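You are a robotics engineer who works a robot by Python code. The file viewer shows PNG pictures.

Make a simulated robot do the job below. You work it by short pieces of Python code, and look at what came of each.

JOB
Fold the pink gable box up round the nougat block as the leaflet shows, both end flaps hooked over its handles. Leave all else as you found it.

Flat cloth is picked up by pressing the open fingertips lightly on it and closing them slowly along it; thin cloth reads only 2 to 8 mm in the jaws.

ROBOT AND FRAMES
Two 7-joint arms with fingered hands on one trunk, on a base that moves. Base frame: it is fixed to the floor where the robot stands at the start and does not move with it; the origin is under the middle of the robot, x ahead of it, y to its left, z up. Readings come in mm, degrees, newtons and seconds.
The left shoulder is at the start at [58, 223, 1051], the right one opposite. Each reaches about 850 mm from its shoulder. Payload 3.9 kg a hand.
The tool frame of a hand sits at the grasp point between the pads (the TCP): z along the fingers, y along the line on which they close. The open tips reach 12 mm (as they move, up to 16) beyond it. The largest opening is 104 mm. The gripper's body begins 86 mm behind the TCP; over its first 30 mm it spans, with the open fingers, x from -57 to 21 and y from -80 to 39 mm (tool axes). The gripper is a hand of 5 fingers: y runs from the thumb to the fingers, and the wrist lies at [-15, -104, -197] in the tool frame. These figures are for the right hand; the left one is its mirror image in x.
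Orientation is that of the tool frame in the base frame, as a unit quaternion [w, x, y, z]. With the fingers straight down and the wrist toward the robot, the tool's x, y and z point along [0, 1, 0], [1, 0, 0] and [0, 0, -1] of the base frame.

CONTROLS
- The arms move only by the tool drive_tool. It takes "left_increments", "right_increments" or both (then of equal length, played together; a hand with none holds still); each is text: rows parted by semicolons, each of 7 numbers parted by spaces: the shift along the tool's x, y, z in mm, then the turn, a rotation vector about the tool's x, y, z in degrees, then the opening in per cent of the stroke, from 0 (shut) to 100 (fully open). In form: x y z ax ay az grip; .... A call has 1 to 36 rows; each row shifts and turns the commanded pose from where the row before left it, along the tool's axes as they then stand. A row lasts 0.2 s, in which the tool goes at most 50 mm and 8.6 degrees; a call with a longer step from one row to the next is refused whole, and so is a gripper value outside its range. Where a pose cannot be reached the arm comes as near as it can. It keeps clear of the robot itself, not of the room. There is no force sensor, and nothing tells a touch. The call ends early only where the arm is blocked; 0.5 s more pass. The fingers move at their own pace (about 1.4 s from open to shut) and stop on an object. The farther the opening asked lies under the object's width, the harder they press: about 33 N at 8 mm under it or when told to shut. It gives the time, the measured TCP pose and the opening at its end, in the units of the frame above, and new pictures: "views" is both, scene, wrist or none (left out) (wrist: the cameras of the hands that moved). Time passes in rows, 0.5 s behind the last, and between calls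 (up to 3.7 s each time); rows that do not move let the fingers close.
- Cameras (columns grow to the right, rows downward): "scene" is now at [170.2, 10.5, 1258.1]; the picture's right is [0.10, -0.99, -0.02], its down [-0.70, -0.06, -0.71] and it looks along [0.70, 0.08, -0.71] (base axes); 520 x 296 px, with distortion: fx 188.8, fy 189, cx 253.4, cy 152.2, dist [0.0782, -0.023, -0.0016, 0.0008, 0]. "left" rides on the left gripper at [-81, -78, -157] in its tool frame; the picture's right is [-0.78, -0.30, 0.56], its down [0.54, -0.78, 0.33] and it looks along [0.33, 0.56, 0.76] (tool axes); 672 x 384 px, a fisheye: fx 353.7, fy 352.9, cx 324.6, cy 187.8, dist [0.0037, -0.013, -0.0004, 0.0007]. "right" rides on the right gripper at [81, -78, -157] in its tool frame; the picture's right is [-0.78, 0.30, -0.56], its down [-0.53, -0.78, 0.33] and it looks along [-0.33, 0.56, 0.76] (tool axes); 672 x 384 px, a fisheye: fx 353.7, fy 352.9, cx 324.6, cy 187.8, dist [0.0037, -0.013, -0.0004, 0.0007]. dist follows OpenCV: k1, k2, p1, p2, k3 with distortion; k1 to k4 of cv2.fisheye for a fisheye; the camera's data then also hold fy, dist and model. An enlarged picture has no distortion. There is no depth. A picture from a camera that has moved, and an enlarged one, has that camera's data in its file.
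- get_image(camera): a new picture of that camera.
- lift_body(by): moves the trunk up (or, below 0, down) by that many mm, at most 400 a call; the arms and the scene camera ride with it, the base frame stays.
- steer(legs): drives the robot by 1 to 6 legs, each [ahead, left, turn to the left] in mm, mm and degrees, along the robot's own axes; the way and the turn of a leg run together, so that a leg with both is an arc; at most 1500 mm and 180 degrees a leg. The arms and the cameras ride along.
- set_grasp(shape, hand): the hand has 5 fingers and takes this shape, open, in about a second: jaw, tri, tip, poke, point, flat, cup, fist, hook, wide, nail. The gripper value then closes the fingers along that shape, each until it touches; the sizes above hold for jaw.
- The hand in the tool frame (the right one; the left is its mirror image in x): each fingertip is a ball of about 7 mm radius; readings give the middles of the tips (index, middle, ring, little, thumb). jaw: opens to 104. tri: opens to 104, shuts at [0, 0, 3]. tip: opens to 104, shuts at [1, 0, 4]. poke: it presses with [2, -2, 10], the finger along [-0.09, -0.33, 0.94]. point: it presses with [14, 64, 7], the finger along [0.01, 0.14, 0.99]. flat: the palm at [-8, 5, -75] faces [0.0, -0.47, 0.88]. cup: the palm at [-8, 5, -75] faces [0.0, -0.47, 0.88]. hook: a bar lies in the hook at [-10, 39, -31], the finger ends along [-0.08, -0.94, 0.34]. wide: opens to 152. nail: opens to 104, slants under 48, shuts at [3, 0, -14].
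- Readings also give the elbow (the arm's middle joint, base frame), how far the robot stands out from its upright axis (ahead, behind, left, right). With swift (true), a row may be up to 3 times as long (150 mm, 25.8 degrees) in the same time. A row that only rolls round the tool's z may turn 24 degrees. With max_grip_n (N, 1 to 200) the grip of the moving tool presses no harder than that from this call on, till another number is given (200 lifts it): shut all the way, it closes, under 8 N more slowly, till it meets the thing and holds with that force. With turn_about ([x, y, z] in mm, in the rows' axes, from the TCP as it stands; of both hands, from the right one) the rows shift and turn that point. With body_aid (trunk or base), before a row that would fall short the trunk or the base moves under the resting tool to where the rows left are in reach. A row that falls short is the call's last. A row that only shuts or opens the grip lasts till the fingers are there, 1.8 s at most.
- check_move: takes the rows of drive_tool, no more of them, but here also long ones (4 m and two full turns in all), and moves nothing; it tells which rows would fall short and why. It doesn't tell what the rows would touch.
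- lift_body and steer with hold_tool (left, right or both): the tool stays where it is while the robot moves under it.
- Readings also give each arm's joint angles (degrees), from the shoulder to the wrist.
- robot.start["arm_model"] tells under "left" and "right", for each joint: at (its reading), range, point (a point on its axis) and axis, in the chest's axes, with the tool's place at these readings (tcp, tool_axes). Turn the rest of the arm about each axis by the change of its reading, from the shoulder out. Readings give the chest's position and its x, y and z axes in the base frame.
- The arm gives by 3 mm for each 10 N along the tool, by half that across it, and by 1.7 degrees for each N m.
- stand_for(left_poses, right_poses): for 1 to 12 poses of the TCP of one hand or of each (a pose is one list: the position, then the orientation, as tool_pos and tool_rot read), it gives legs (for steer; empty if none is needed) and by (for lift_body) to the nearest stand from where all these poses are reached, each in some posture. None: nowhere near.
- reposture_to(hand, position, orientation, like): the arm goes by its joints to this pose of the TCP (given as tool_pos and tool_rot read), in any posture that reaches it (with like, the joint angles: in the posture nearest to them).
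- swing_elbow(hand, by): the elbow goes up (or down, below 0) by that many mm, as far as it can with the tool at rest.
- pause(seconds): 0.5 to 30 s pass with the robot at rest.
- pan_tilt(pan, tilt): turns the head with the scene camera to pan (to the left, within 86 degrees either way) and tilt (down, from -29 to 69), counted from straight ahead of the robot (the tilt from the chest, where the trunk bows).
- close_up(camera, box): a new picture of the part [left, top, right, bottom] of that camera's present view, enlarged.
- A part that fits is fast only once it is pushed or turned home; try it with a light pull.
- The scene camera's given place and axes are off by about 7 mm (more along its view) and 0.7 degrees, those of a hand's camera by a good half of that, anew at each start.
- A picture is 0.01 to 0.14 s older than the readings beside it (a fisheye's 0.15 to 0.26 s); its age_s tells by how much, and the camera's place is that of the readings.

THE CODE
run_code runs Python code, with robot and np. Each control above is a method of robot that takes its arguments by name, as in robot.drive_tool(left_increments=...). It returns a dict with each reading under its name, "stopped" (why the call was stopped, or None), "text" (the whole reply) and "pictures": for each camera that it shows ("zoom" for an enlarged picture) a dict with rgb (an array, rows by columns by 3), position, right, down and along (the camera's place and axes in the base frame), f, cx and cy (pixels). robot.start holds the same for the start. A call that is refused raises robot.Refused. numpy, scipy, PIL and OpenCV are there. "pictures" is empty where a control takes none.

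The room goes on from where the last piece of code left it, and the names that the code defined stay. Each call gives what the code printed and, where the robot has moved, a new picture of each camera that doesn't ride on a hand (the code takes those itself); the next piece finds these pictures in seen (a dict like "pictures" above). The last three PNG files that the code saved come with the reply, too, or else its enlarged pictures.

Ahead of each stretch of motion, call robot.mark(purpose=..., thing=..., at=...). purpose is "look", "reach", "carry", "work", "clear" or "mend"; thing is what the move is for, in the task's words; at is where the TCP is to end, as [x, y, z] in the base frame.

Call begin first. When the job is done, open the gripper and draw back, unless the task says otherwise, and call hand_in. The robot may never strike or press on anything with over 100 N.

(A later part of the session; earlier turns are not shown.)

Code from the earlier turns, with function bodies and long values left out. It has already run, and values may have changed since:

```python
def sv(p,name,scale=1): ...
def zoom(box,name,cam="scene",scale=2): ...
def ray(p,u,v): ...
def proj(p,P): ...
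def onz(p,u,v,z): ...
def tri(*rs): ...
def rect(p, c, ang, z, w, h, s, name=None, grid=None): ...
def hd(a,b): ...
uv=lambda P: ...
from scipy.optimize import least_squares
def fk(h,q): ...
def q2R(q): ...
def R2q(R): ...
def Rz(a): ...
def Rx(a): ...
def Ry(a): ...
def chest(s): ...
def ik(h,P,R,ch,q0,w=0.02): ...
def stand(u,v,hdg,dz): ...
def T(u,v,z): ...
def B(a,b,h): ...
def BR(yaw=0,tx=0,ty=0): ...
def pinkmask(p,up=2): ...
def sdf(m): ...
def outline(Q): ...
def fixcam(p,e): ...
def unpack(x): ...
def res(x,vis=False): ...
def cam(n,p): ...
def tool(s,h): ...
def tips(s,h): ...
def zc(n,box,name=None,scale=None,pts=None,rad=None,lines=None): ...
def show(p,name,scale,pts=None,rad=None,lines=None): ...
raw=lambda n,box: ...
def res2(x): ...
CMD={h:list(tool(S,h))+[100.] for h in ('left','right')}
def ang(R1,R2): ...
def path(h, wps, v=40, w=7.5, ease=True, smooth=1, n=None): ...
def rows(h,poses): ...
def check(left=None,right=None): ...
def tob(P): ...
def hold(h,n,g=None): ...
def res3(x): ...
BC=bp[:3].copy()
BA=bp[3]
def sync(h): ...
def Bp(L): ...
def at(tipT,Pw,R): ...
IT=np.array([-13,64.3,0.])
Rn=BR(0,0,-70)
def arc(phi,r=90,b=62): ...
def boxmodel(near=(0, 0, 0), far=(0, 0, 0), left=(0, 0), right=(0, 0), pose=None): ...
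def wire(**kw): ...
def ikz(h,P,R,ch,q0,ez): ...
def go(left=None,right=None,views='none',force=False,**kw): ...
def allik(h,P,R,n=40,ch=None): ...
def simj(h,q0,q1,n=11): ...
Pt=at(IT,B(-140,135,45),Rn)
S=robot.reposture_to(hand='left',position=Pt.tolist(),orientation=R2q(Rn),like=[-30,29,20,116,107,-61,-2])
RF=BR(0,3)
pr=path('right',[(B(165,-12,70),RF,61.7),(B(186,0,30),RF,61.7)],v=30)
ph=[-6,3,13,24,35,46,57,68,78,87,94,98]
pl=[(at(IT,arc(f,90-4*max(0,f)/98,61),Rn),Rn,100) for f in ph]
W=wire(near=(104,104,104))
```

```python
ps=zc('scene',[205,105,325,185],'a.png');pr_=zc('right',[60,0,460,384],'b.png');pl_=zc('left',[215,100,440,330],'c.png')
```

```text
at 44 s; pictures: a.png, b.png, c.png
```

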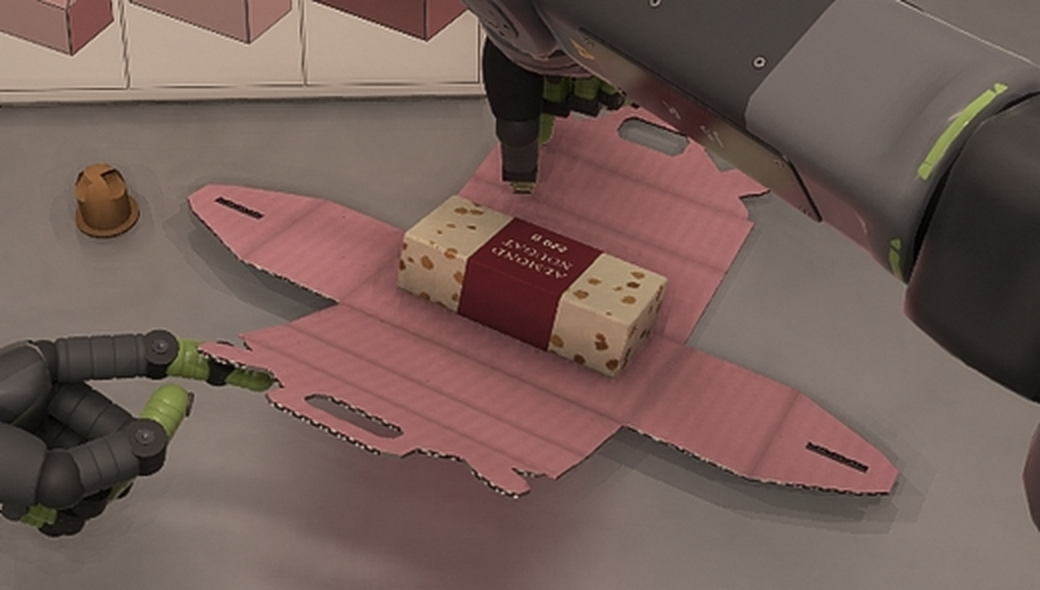

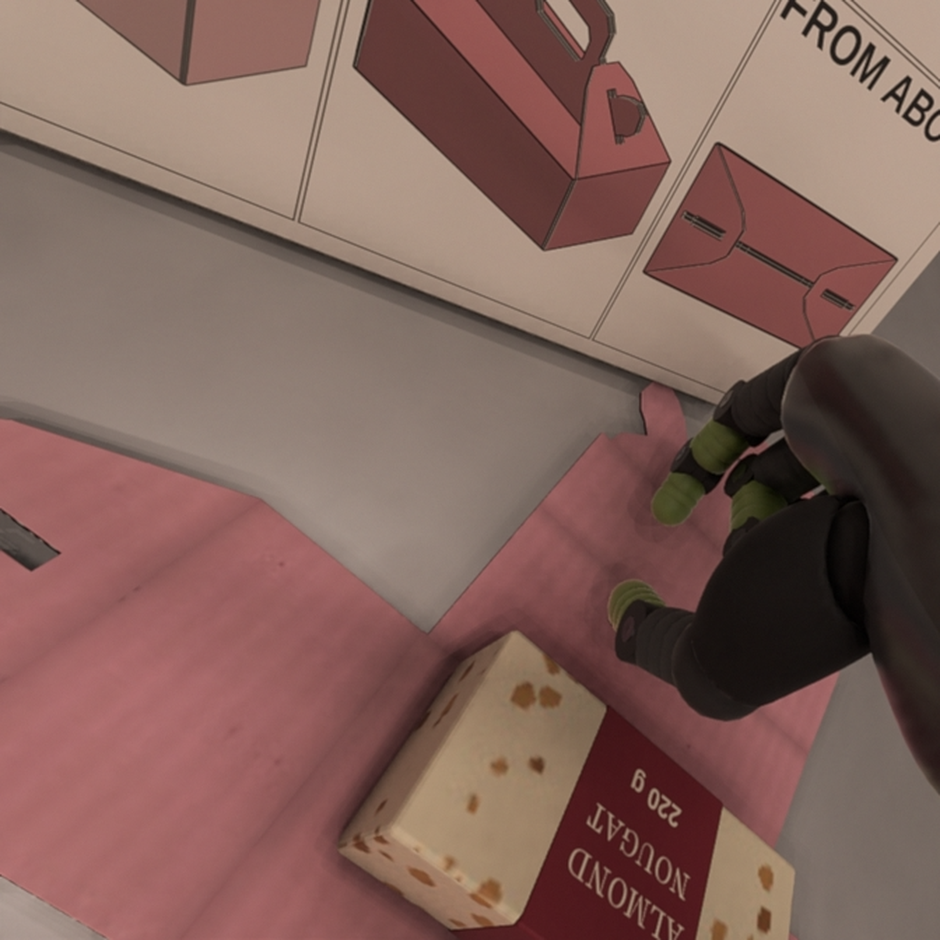

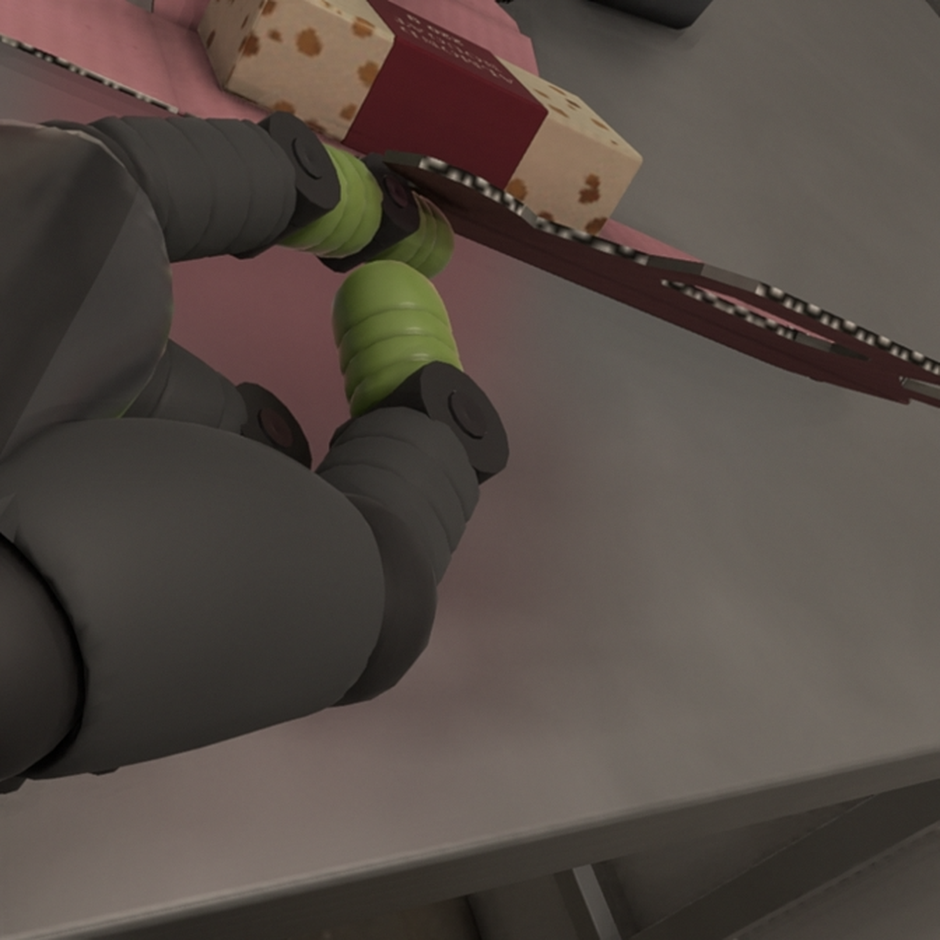

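```python
def model(st):
    # st: a,b,h,yaw,pitch(about b),roll(about a), near3, far3, left2, right2 (panel angles relative to floor)
    m=boxmodel(near=st[6:9],far=st[9:12],left=st[12:14],right=st[14:16],pose=(0,0,0))
    R=Rz(st[3])@Ry(st[4])@Rx(st[5])
    return {k:BC+(tob(v)@R.T+st[:3])@Rz(BA).T for k,v in m.items()}
def wires(st): return [np.vstack([v,v[:1]]) for v in model(st).values()]
def fit(obs,st0,sig):
    st0=np.array(st0,float);sig=np.array(sig,float)
    def f(s):
        m=model(s);o=[]
        for p,sc,L in obs:
            P=np.array([m[k][i] for k,i,_ in L]);q=np.array([t for _,_,t in L]);d=(P-p['position'])@p['along']
            o.append(((proj(p,P)+.5-(q+.5)/sc)*d[:,None]/p['f']).ravel())
        return np.r_[np.concatenate(o),(s-st0)/sig]
    s=least_squares(f,st0,loss='soft_l1').x
    print('pose',s[:6].round(1),'near',s[6:9].round(1),'far',s[9:12].round(1),'left',s[12:14].round(1),'right',s[14:].round(1),'maxres',np.abs(f(s)[:-16]).max().round(1))
    return s
# vertex indices: floor 0 FL,1 FR,2 NR,3 NL ; rc: 0(0,+w) 1(L,+w) 2(L,-w) 3(0,-w); +w = left for near/far, far side for left/right ; gable 0..5
obs=[(ps,2,[('left1',2,(207,184)),('left1',3,(187,199)),('left1',0,(325,199)),('left1',5,(240,261)),('floor',3,(338,302)),('floor',2,(623,426)),('floor',1,(688,344)),('right1',5,(752,481)),('right1',0,(806,392)),('right1',3,(889,492)),('right1',2,(898,473)),('near1',2,(553,477)),('near1',1,(240,336)),('far1',2,(754,224)),('near2',13,(272,403)),('near2',14,(385,453))]),
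(pr_,1.4,[('floor',0,(429,633)),('left1',0,(258,496)),('far1',1,(598,434)),('left1',1,(8,419))])]
ST=fit(obs,[100,-30,12,-8,18,0,15,20,20,-18,-18,-18,0,0,0,0],[100]*6+[50]*10)
show(ps,'a.png',2,lines=wires(ST));show(pr_,'b.png',1.4,lines=wires(ST));show(pl_,'c.png',1.4,lines=wires(ST))
m=model(ST)
for k in ('floor','near1','far1'): print(k,tob(m[k]).round())
print(tob(m['near2']).round())
```

```text
pose [ 85.3 -18.9  15.8 -12.8  17.3  -0.4] near [ 3.4 38.5 22.8] far [ 33.9  -3.  -18. ] left [-0.3  0.1] right [-1.5  0.2] maxres 3.8
floor [[ 140.   47.    3.]
 [ 106. -102.    4.]
 [  31.  -85.   28.]
 [  64.   64.   27.]]
near1 [[ 13.  74.  47.]
 [ -8.  79.  80.]
 [-41. -66.  81.]
 [-19. -72.  48.]]
far1 [[ 191.   34.   19.]
 [ 228.   25.    5.]
 [ 195. -120.    6.]
 [ 159. -112.   20.]]
[[ -9.  75.  80.]
 [-15.  74.  84.]
 [-22.  67.  90.]
 [-26.  75.  94.]
 [-26.  79.  95.]
 [-31.  83.  99.]
 [-39.  83. 106.]
 [-41.  77. 107.]
 [-41.  69. 105.]
 [-39.  62. 102.]
 [-36.  54.  98.]
 [-48.  42. 106.]
 [-59.  45. 116.]
 [-65.  40. 119.]
 [-75.  -6. 120.]
 [-72. -13. 116.]
 [-61. -16. 106.]
 [-55. -32.  99.]
 [-61. -38. 103.]
 [-66. -43. 106.]
 [-70. -50. 108.]
 [-71. -56. 107.]
 [-63. -60. 100.]
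 [-57. -58.  96.]
 [-56. -55.  95.]
 [-49. -50.  90.]
 [-45. -59.  85.]
 [-40. -62.  81.]]
at 44 s; pictures: a.png, b.png, c.png
```

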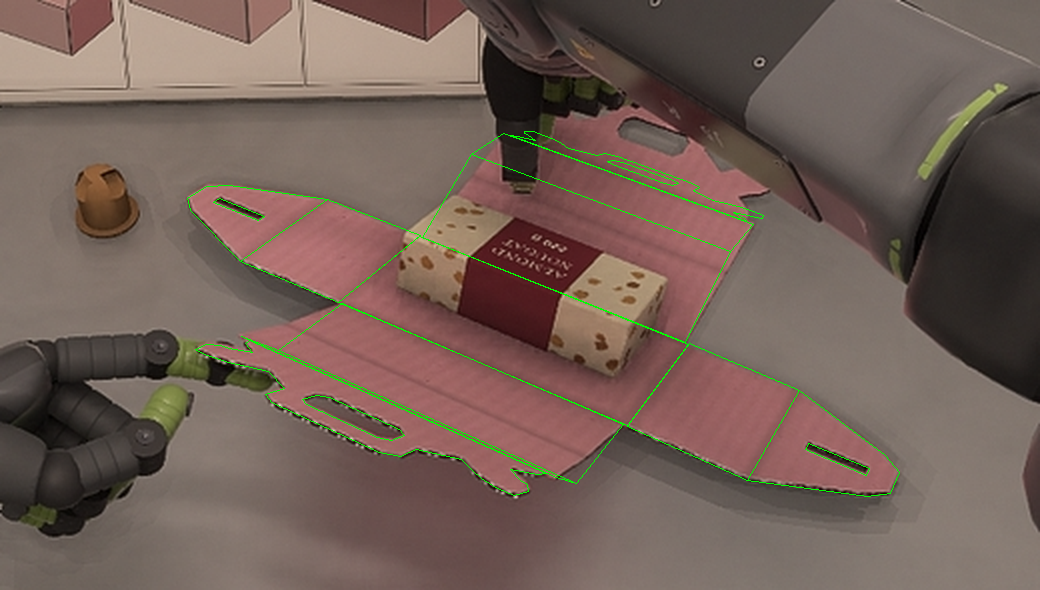

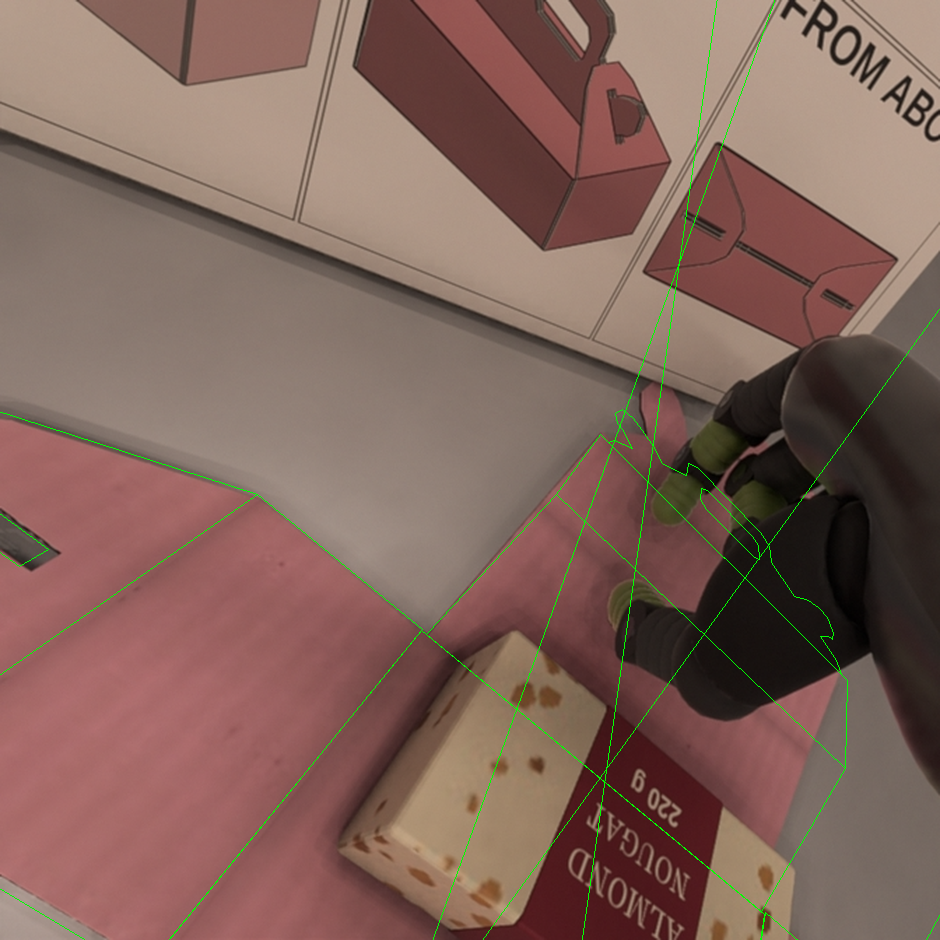

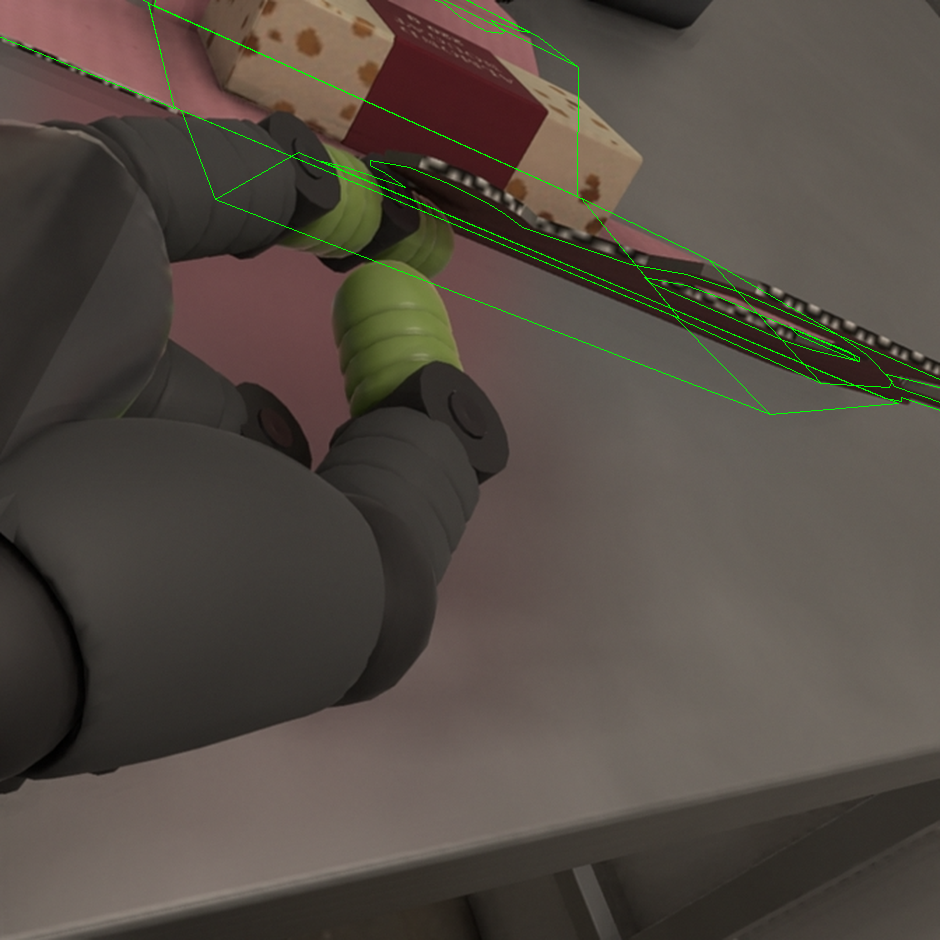

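```python
sync('right')
def K(pose,a,b,h): return B(*(Rz(pose[2])@np.array([a,b,h],float)+[pose[0],pose[1],0]))
p0=(83,-18.5,-12.8)
RPIN=lambda pose: BR(pose[2],0,25)
pr=path('right',[(B(180,-20,85),BR(-2,2,5),61.7),(K(p0,15,-95,95),BR(-11,0,22),61.7),(K(p0,0,-96,62),RPIN(p0),61.7)],v=36)
q=S['right_joint angles']
p1=(-15,-25,0)
for p,R,g in pr[::2]+[(K(p0,0,-92,10),RPIN(p0),0),(K(p1,0,-92,10),RPIN(p1),0)]:
    q,e,pts=ik('right',p,R,chest(S),q);print(np.round(q),round(e,1),uv(pts[3]).round(),round(pts[3][2]))
robot.mark(purpose="mend",thing="pink gable box that slid away",at=K(p0,0,-92,10).round().tolist())
go(right=pr)
S=robot.set_grasp(shape='tip',hand='right');CMD['right'][2]=100;print(S['right_fingertips'],S['right_opening'])
zc('scene',[205,105,325,185],'a.png',lines=wires(ST));zc('right',[60,0,460,384],'b.png',lines=wires(ST));
```

```text
[  82.   -7.  -86.   44. -131.   67. -116.] 0.0 [ 571. -169.] 1099
[  82.    7.  -83.   70. -134.   73. -102.] 0.0 [ 575. -251.] 1098
[  77.   22.  -81.   95. -140.   77.  -86.] 0.0 [ 553. -334.] 1077
[  71.   29.  -80.  108. -148.   76.  -76.] 0.0 [ 527. -373.] 1052
[  64.   28.  -84.  104. -157.   70.  -72.] 0.0 [ 514. -368.] 1017
[  62.   36.  -87.  119. -158.   67.  -76.] 0.0 [ 490. -408.] 1020
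right t 45.9 rows 8 box [  56.5 -109.6   61.3] err [-5.2  2.5 -0.7] rot [ 0.1 -0.   0.1] open 68.6 q [  72   30  -84  110 -150   75  -71] elbow v [ 528. -379.] 1052
[[0.3, 58.4, 2.8], [-8.8, -3.1, -49.1], [-24.7, -6.8, -58.9], [-35.6, -8.8, -64.3], [-0.3, -58.1, 2.4]] 94.2
at 47 s; pictures: scene, a.png, b.png
```

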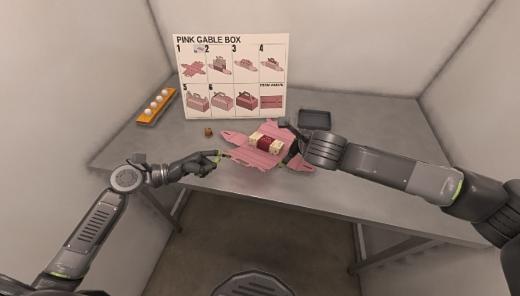

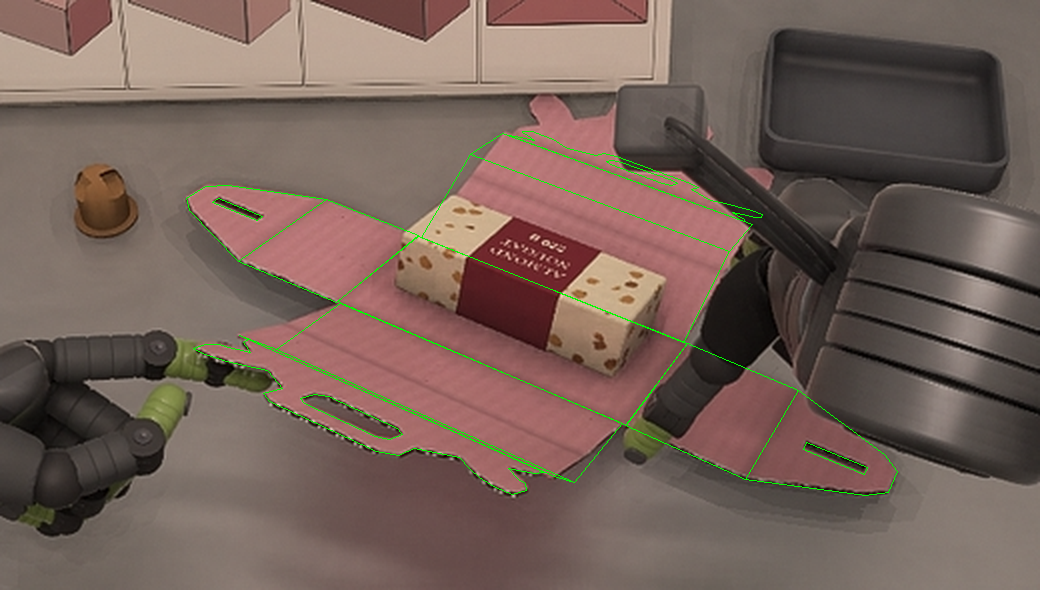

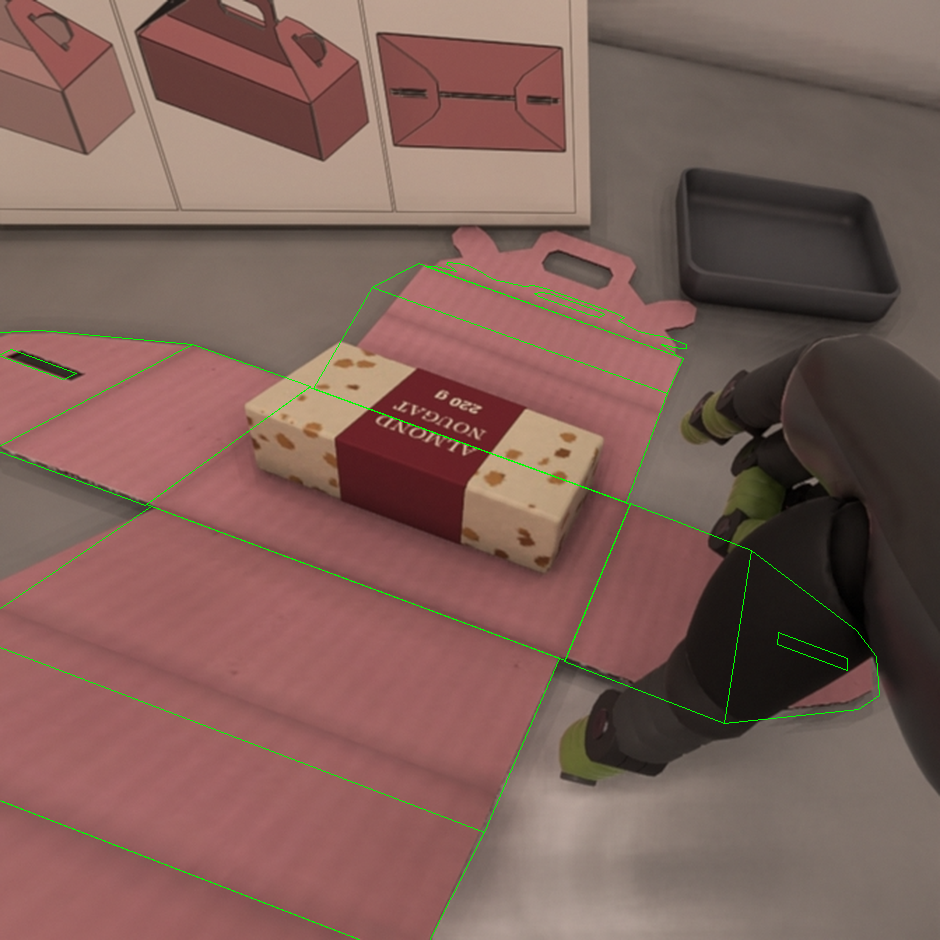

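```python
sync('right');print(tob(CMD['right'][0]))
pr=path('right',[(K(p0,0,-94,43),RPIN(p0),50)],n=4,ease=False)
go(right=pr);print(S['right_fingertips'],tob(tips(S,'right')).round(1))
```

```text
[  56.62 -109.67   61.55]
right t 50.8 rows 4 box [  64.  -111.2   41.5] err [ 1.9 -1.1 -1.5] rot [ 0.1 -0.3 -0. ] open 51.2 q [  70   30  -85  107 -152   72  -71] elbow v [ 526. -377.] 1046
[[-0.1, 31.1, 4.5], [-9.2, -3.8, -47.1], [-25.4, -7.2, -55.1], [-36.3, -8.1, -61.8], [0.3, -33.2, 2.5]] [[  94.8 -116.3   37.3]
 [  54.2 -137.7   80.4]
 [  46.9 -154.6   80.9]
 [  43.2 -166.8   82.4]
 [  31.9 -102.6   39.4]]
at 51 s; pictures: scene
```

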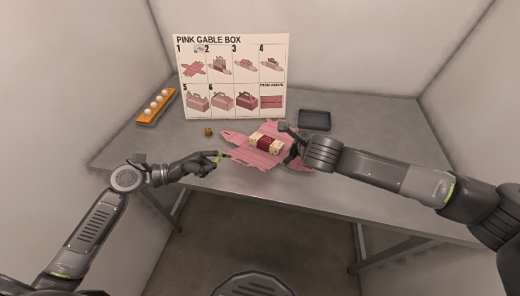

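```python
sync('right');sync('left')
RPIN=lambda pose: BR(pose[2],0,25)@Rx(-1.5)
pr=[(K(p0,-1,-94,h),RPIN(p0),43) for h in (36,29,22,16,12,9.5,8.5)]
l0=tob(tips(S,'left')[0]);l1=np.array([-19,58,77.])
pl=[(at(IT,B(*(l0+(l1-l0)*t)),Rn),Rn,100) for t in (0,0,.15,.4,.7,.9,1)]
robot.mark(purpose="mend",thing="pink gable box that slid away",at=pr[-1][0].round().tolist())
go(pl,pr);print(S['right_fingertips'],tob(tips(S,'right')).round(1))
ST=np.array([*p0[:2],0,p0[2],0,0,50,52,52,0,0,0,0,0,0,0.])
ps=zc('scene',[205,105,325,185],'a.png',lines=wires(ST));pr_=zc('right',[60,0,460,384],'b.png',lines=wires(ST));
```

```text
left t 53.5 rows 7 box [-84.   62.7  64.9] err [-0.7  0.2  0.1] rot [0.2 0.1 0.1] open 95.9 q [ -7  33   6 115  93 -55  18] elbow v [231. 396.] 885
right t 53.5 rows 7 box [  61.9 -109.1   15.2] err [0.7 0.9 6.7] rot [0.3 0.9 0.1] open 46.4 q [  67   29  -87  105 -157   70  -68] elbow v [ 518. -373.] 1029
[[0.3, 28.8, 4.2], [-9.2, -3.8, -47.1], [-25.4, -7.2, -55.1], [-36.3, -8.1, -61.8], [1.6, -31.4, 2.9]] [[  90.4 -113.7   12. ]
 [  50.8 -136.1   53.4]
 [  43.3 -152.9   53.5]
 [  39.5 -165.    54.7]
 [  32.   -99.2   12.7]]
at 54 s; pictures: scene, a.png, b.png
```

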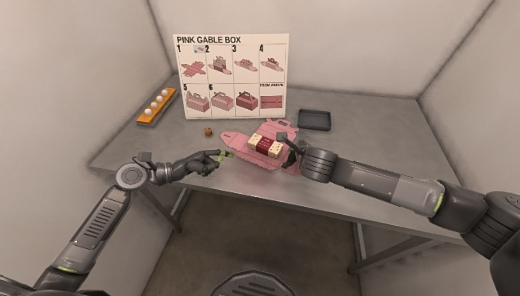

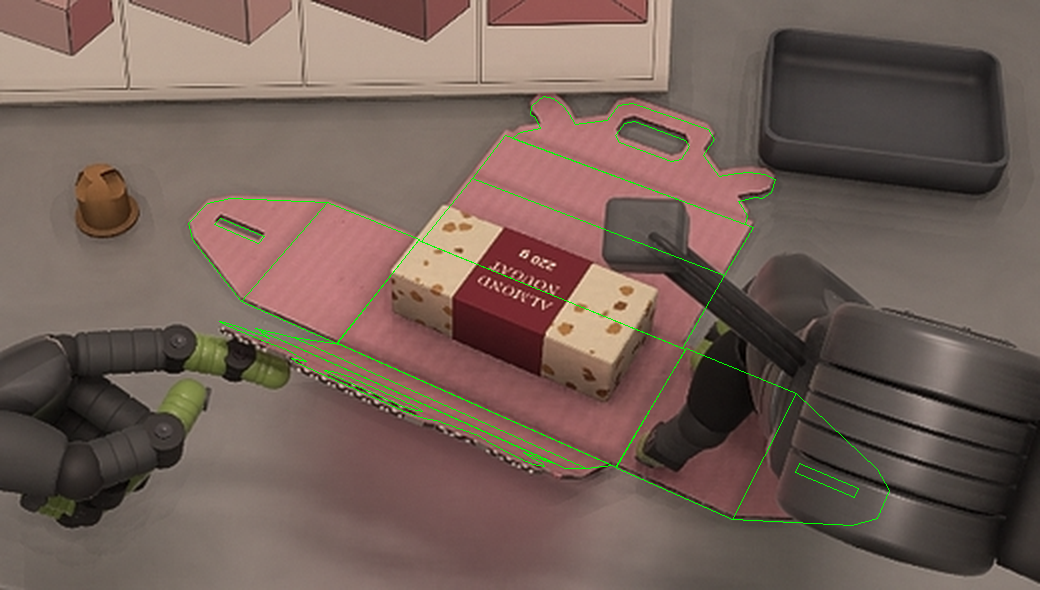

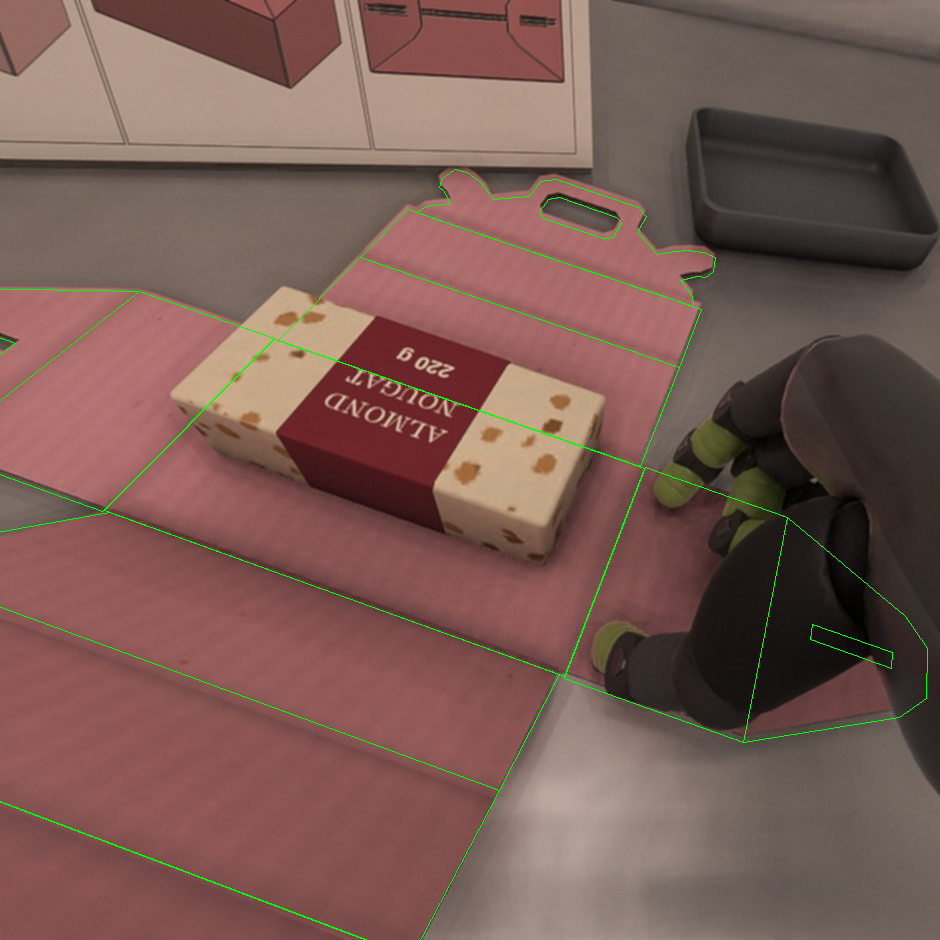

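```python
sync('left')
p1=(-15,-25,0)
def inK(pose,P): return (tob(P)-[pose[0],pose[1],0])@Rz(pose[2])
fl0=inK(p0,tips(S,'left')[0]);print(fl0)
ts_=[0.03,.12,.25,.39,.53,.67,.8,.91,.975,1]
pp=[tuple(np.array(p0)+(np.array(p1)-p0)*[t,t,t]) for t in ts_]
pr=[(K(p,-1,-94,11),RPIN(p),43) for p in pp]
pl=[(at(IT,K(p,*(fl0+t*np.array([4,-2,0]))),Rn),Rn,100) for p,t in zip(pp,ts_)]
robot.mark(purpose="mend",thing="pink gable box that slid away",at=pr[-1][0].round().tolist())
go(pl,pr);print(S['right_fingertips'],tob(tips(S,'right')).round(1))
ST=np.array([*p1[:2],2,p1[2],0,0,52,54,54,1,1,1,0,0,0,0.])
ps=zc('scene',[195,115,325,215],'a.png',lines=wires(ST));pr_=zc('right',[20,0,460,384],'b.png',lines=wires(ST));
```

```text
[-118.54   51.28   78.17]
left t 55.9 rows 10 box [-193.8   28.3   67.5] err [ 0.1 -0.5  1.5] rot [-0.1  0.2  0. ] open 95.9 q [-31  28  13 133  92 -52  14] elbow v [115. 377.] 908
right t 55.9 rows 10 box [ -13.6 -119.6   14. ] err [ 2.4 -0.6  3. ] rot [-0.6  0.5  0.1] open 46.4 q [  65   37  -91  120 -160   67  -72] elbow v [ 495. -411.] 1032
[[0.3, 28.8, 4.2], [-9.2, -3.8, -47.1], [-25.4, -7.2, -55.1], [-36.3, -8.1, -61.8], [-0.3, -31.6, 2.1]] [[  15.3 -118.    11.2]
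 [ -19.2 -148.1   52.3]
 [ -22.9 -166.1   52.4]
 [ -24.1 -178.9   53.8]
 [ -45.1 -118.4   10.9]]
at 56 s; pictures: scene, a.png, b.png
```

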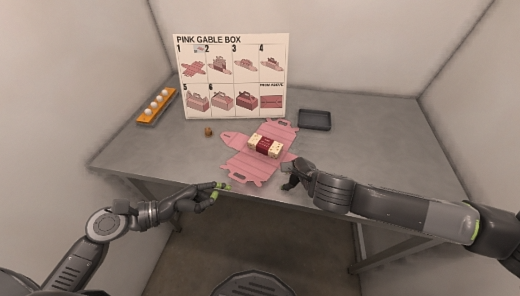

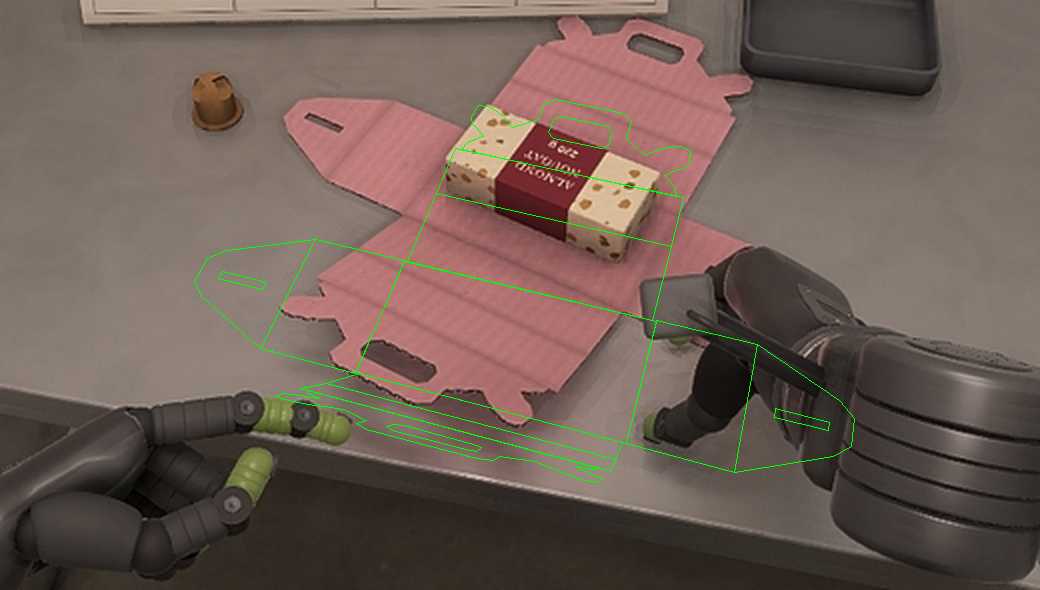

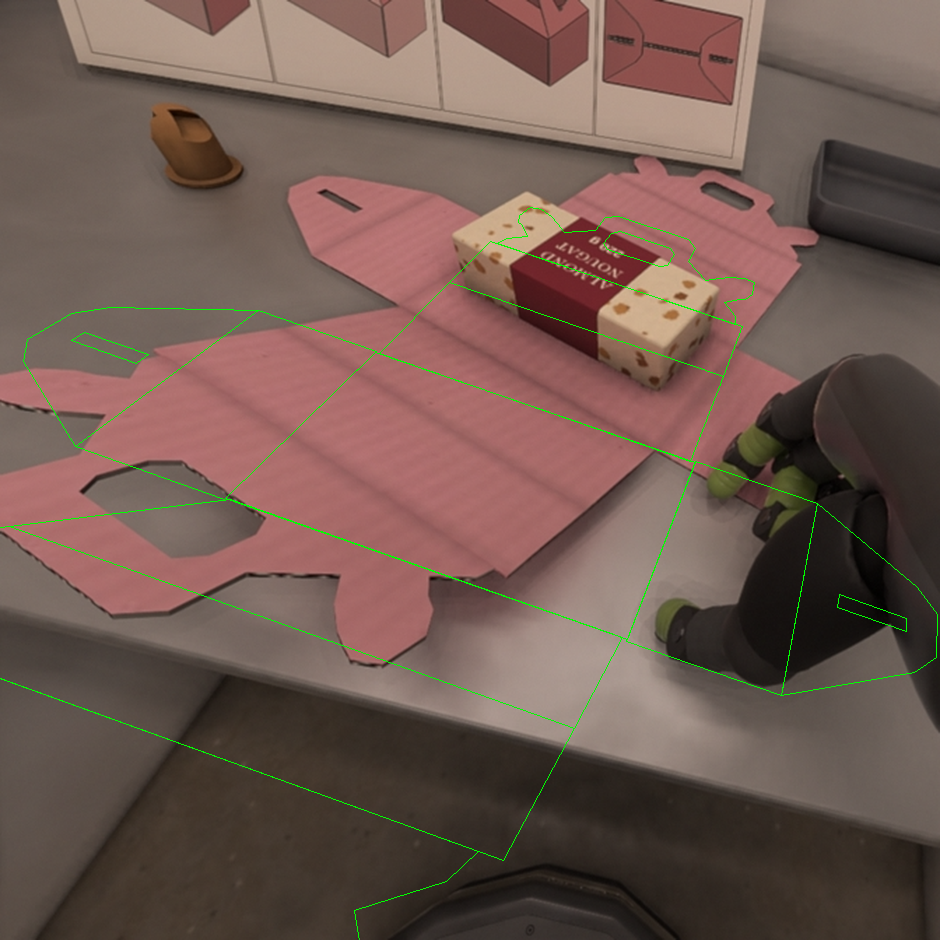

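```python
pl_=zc('left',[240,0,640,384],'c.png')
show(ps,'a.png',2);show(pr_,'b.png',1.4)
```

```text
at 56 s; pictures: c.png, a.png, b.png
```

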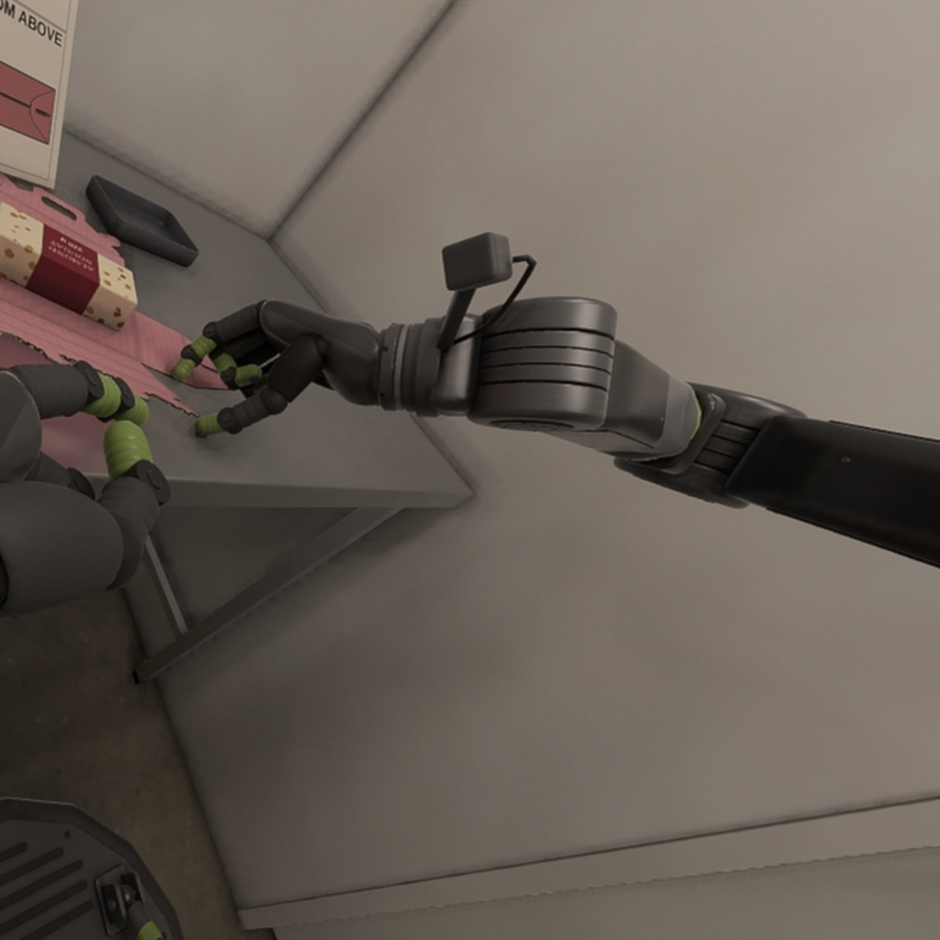

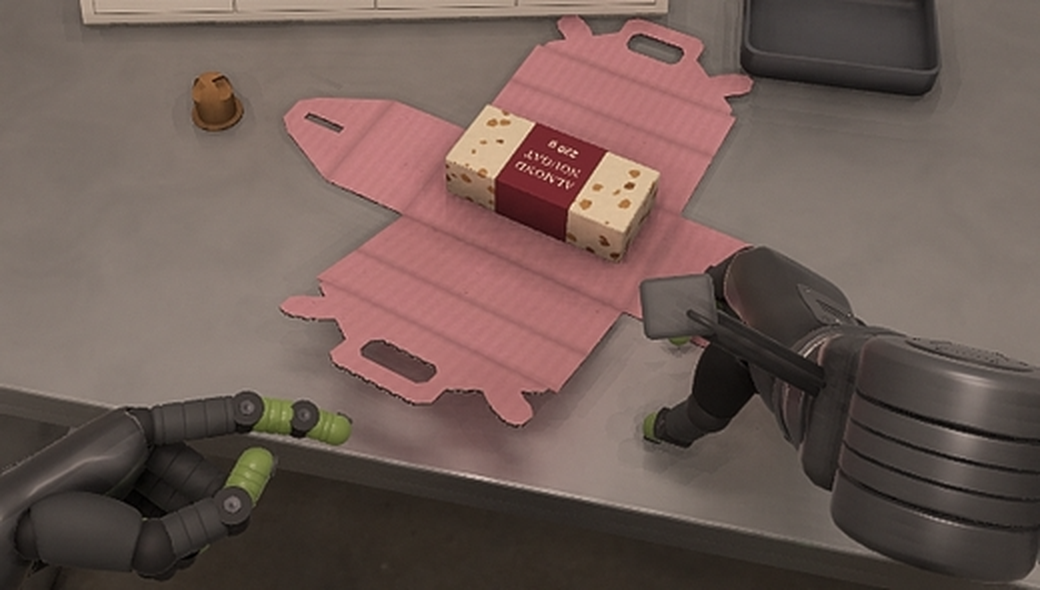

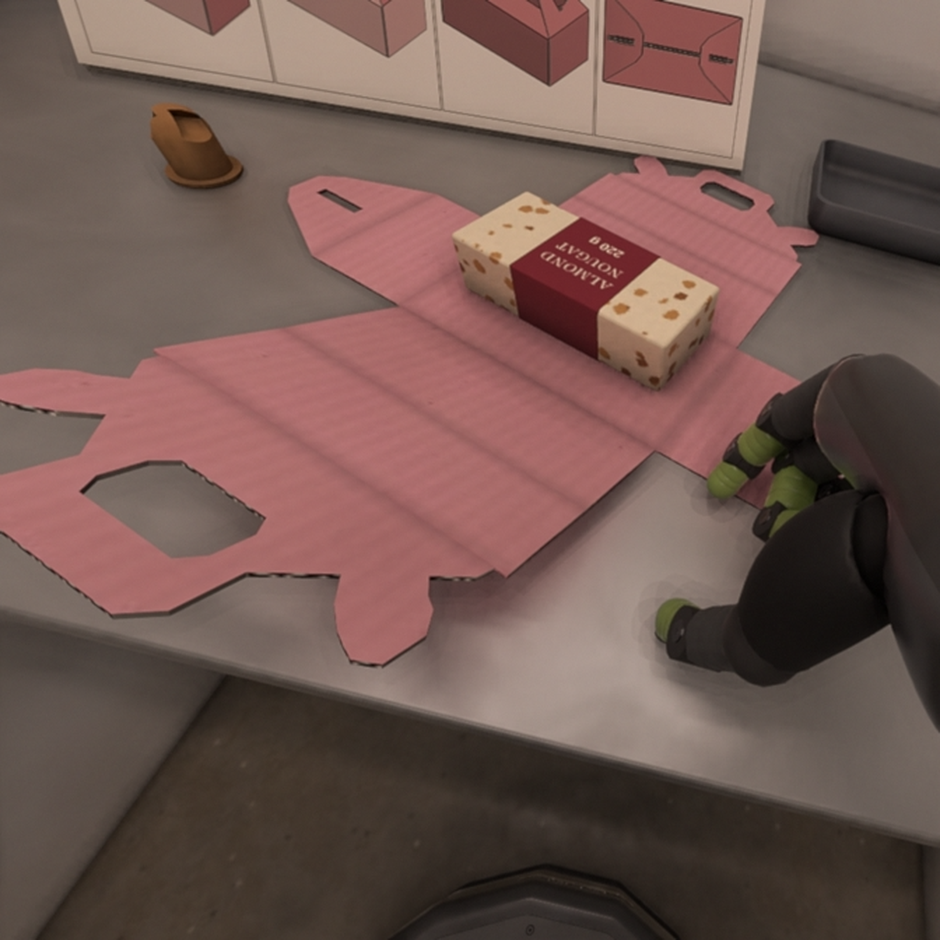

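```python
obs=[(ps,2,[('left1',2,(297,100)),('left1',3,(284,119)),('left1',0,(393,100)),('left1',5,(328,180)),('floor',3,(402,215)),('floor',2,(621,311)),('floor',1,(682,216)),('near1',2,(559,390)),('near1',1,(317,279)),('far1',1,(535,46)),('far1',2,(735,117)),('near2',14,(417,405)),('far2',13,(636,18))]),
(pr_,1.4,[('floor',3,(398,305)),('floor',2,(655,451)),('floor',1,(736,346)),('near1',1,(154,349)),('near1',2,(506,576)),('near2',14,(113,614)),('near2',15,(170,610)),('far1',1,(610,175)),('far1',2,(801,265)),('left1',5,(311,254)),('left1',0,(438,195))])]
ST=fit(obs,[83,-18,1,-13,0,0,15,15,15,1,1,1,0,0,0,0],[100,100,3,100,.3,.3]+[10]*6+[1]*4)
show(ps,'a.png',2,lines=wires(ST));show(pr_,'b.png',1.4,lines=wires(ST))
m=model(ST);print(tob(m['near2h']).round(),tob(m['far2'][[13,14]]).round(1))
# nougat top corners
for k,(a,b) in dict(NL=((445,158),(452,237)),NR=((628,231),(654,345)),FR=((659,170),(719,288)),FL=((488,105),(526,192))).items():
    X,e=tri(ray(ps,a[0]/2,a[1]/2),ray(pr_,b[0]/1.4,b[1]/1.4));print(k,inK((ST[0],ST[1],ST[3]),X).round(1),np.round(e,1))
```

```text
pose [ 85.2 -17.6  -0.8 -12.3  -0.1  -0.1] near [23.5 21.6 25.1] far [0.3 0.4 1.8] left [0.  0.7] right [0. 0.] maxres 3.3
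[[-60.  31.  47.]
 [-63.  35.  49.]
 [-73.  38.  54.]
 [-78.  35.  55.]
 [-85.   3.  55.]
 [-82.  -1.  54.]
 [-71.  -4.  49.]
 [-67.  -1.  47.]] [[281.9 -36.5   2. ]
 [271.9 -82.4   2.1]]
NL [-9.9 63.  26.6] [1.4 1.4]
NR [-25.3 -63.1  45.2] [3.6 3.6]
FR [ 50.1 -54.9  21.7] [0.2 0.2]
FL [41.2 61.1 29.3] [1.1 1.1]
at 56 s; pictures: a.png, b.png
```

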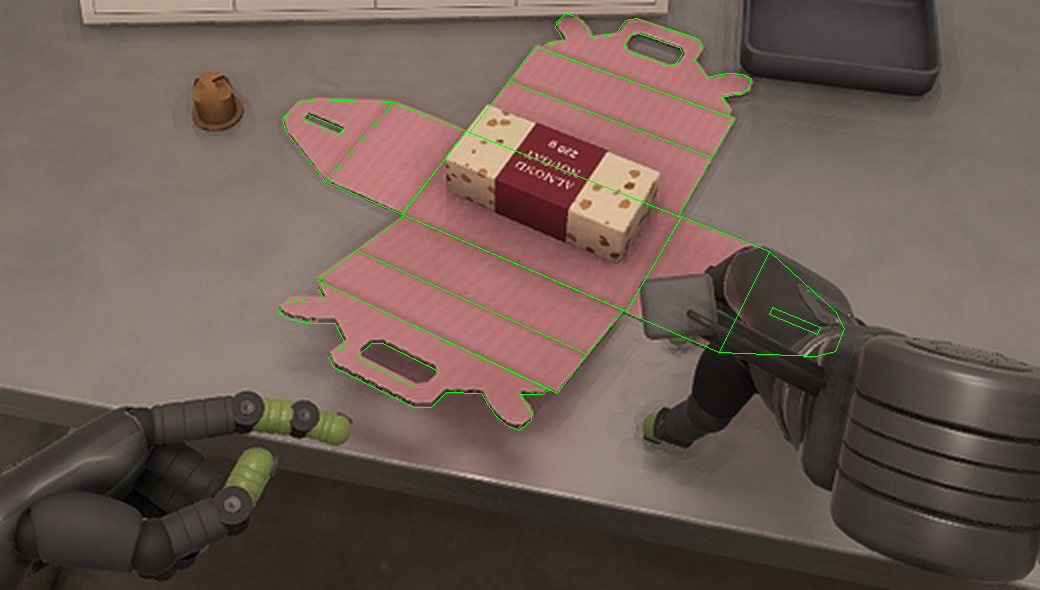

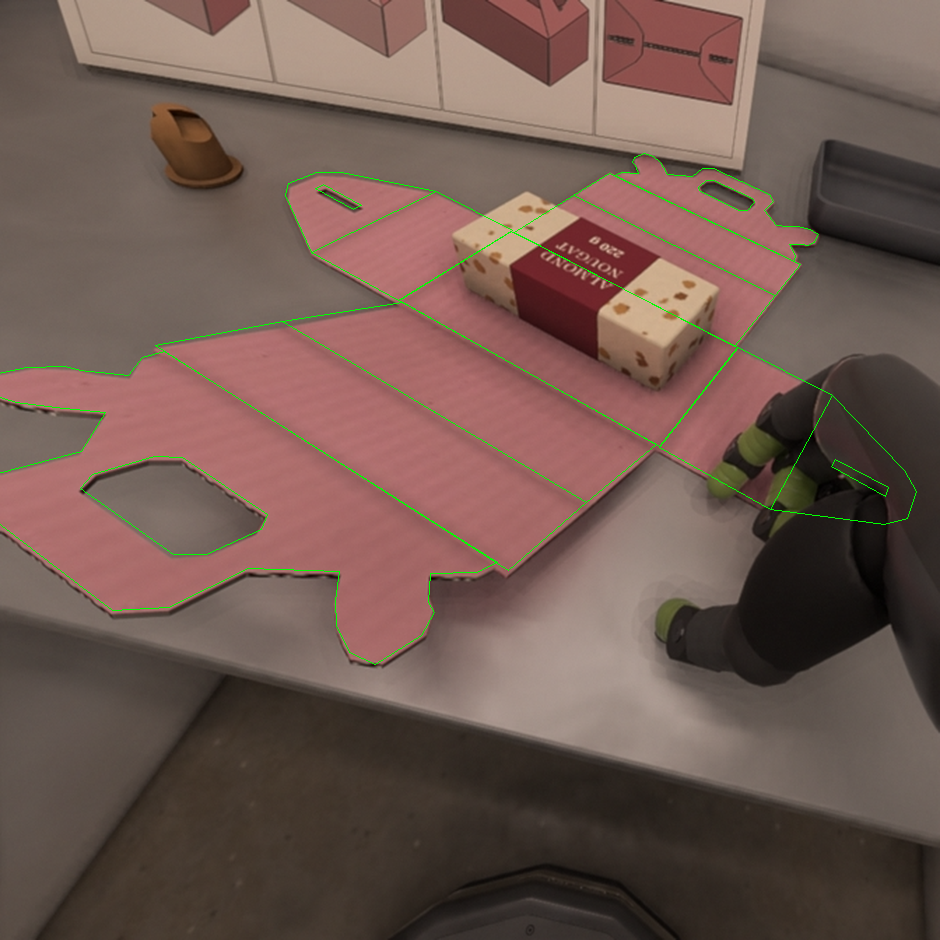

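```python
sync('left');sync('right')
p0=(ST[0],ST[1],ST[3])
def hp(st,side,s,w,n=0):
    # point on a handle panel: s from its hinge, w to the left, n along the inner normal
    m=model(st);R=m[side+'1'];o=(R[1]+R[2])/2;wv=(R[1]-R[2]);wv/=np.linalg.norm(wv)
    t=(m[side+'2'][13]+m[side+'2'][14])/2-o;t/=np.linalg.norm(t);nn=np.cross(wv,t)*(1 if side=='near' else -1)
    return o+s*t+w*wv+n*nn,t,nn
Pb,tb,nb_=hp(ST,'near',55,0);print(tob(Pb),tb,nb_)
RB=BR(p0[2],24,-25);print(RB.round(2))
Pabove=Pb-RB[:,2]*26
pr=path('right',[(K(p1,-1,-100,32),RPIN(p1),43)],n=4,ease=False)
pl=path('left',[(B(-140,45,110),BR(-5,8,-55),100),(Pabove+[0,0,12],RB,100)],v=35)
q=S['left_joint angles']
for p,R,g in pl[::2]+[(Pb,RB,0),(B(-187,-25,58),BR(1,24,-25),0)]:
    q,e,pts=ik('left',p,R,chest(S),q);print(np.round(q),round(e,1),uv(pts[3]).round(),round(pts[3][2]),tob(pts[5]).round(),'idx',tob(p+R@IT).round())
check(pl+path('left',[(Pb,RB,0)],n=1)+[(B(-187,-25,58),BR(1,24,-25),0)])
```

```text
[-89.16  20.64  59.18] [-0.75  0.51  0.42] [ 0.35 -0.24  0.91]
[[ 0.37  0.76 -0.54]
 [ 0.85 -0.51 -0.14]
 [-0.39 -0.41 -0.83]]
[-26.  32.  13. 133.  88. -54.  22.] 0.0 [141. 398.] 908 [-278.  222.  147.] idx [-115.   26.   89.]
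[ -6.  44.   6. 133.  80. -66.  42.] 0.0 [240. 445.] 921 [-216.  220.  220.] idx [-78.  29. 106.]
[ 15.  44.  -8. 128.  75. -80.  47.] 0.0 [324. 445.] 931 [-161.  194.  258.] idx [-53.  19.  96.]
[ 32.  40. -21. 121.  70. -94.  47.] 0.0 [396. 421.] 943 [-110.  155.  283.] idx [-32.  10.  81.]
[  40.   36.  -28.  116.   67. -100.   46.] 0.0 [431. 403.] 953 [-81. 129. 293.] idx [-20.   5.  72.]
[ 35.  37. -30. 117.  64. -97.  46.] 0.0 [412. 404.] 939 [-93. 121. 259.] idx [-32.  -4.  38.]
[  22.   35.  -31.  142.   50. -102.   72.] 0.0 [360. 397.] 905 [-214.   71.  258.] idx [-126.  -36.   37.]
every row is in reach
left fingertips at the last pose, as now bent (base frame): [[556.0, -102.0, 856.0], [528.0, -43.0, 923.0], [531.0, -27.0, 922.0], [536.0, -15.0, 921.0], [541.0, -88.0, 893.0]]
at 56 s; pictures: scene
```

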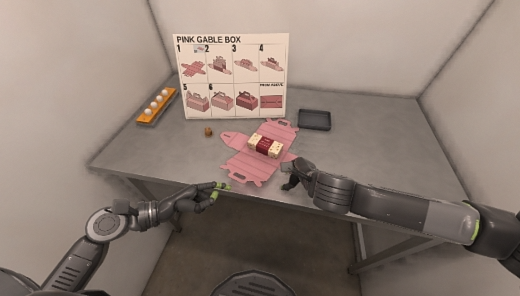

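```python
robot.mark(purpose="mend",thing="pink gable box that slid away",at=Pb.round().tolist())
S=robot.set_grasp(shape='tip',hand='left');sync('left');CMD['left'][2]=100
RB=BR(p0[2],24,-30)
Pabove=Pb-RB[:,2]*26
pl=path('left',[(B(-150,45,108),BR(-5,8,-55),55),(Pabove-RB[:,2]*10,RB,22),(Pabove,RB,22)],v=35)
go(pl,pr,views='wrist')
T_=tips(S,'left');print(S['left_fingertips'])
def inH(st,side,P):
    o,t,n=hp(st,side,0,0);w=np.cross(n,t)*(-1 if side=='near' else 1);d=np.atleast_2d(P)-o;return np.c_[d@t,d@w,d@n]
print(inH(ST,'near',T_).round(1))
pl_=zc('left',[230,130,480,370],'c.png',pts=T_[[0,4]],rad=7,lines=wires(ST));ps=zc('scene',[195,125,295,205],'a.png',pts=T_[[0,4]],rad=7,lines=wires(ST))
```

```text
left t 60.0 rows 9 box [-76.3  31.9  79.8] err [1.1 0.6 0. ] rot [ 0. -0.  0.] open 24.0 q [ 38  41 -30 116  71 -92  47] elbow v [421. 425.] 958
right t 60.0 rows 9 box [ -16.6 -124.7   29.1] err [-0.6  0.3 -2.9] rot [ 0.2  0.2 -0.1] open 46.1 q [  67   38  -90  122 -157   68  -73] elbow v [ 496. -415.] 1040
[[-1.2, 18.2, 3.9], [9.6, -4.1, -47.0], [24.5, -7.9, -54.5], [35.8, -7.7, -62.3], [0.4, -19.3, 3.2]]
[[36.3 10.8 20.5]
 [59.3 45.5 58.8]
 [63.1 62.2 57.8]
 [62.9 75.8 59. ]
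 [73.8 12.5 19.6]]
at 60 s; pictures: scene, c.png, a.png
```

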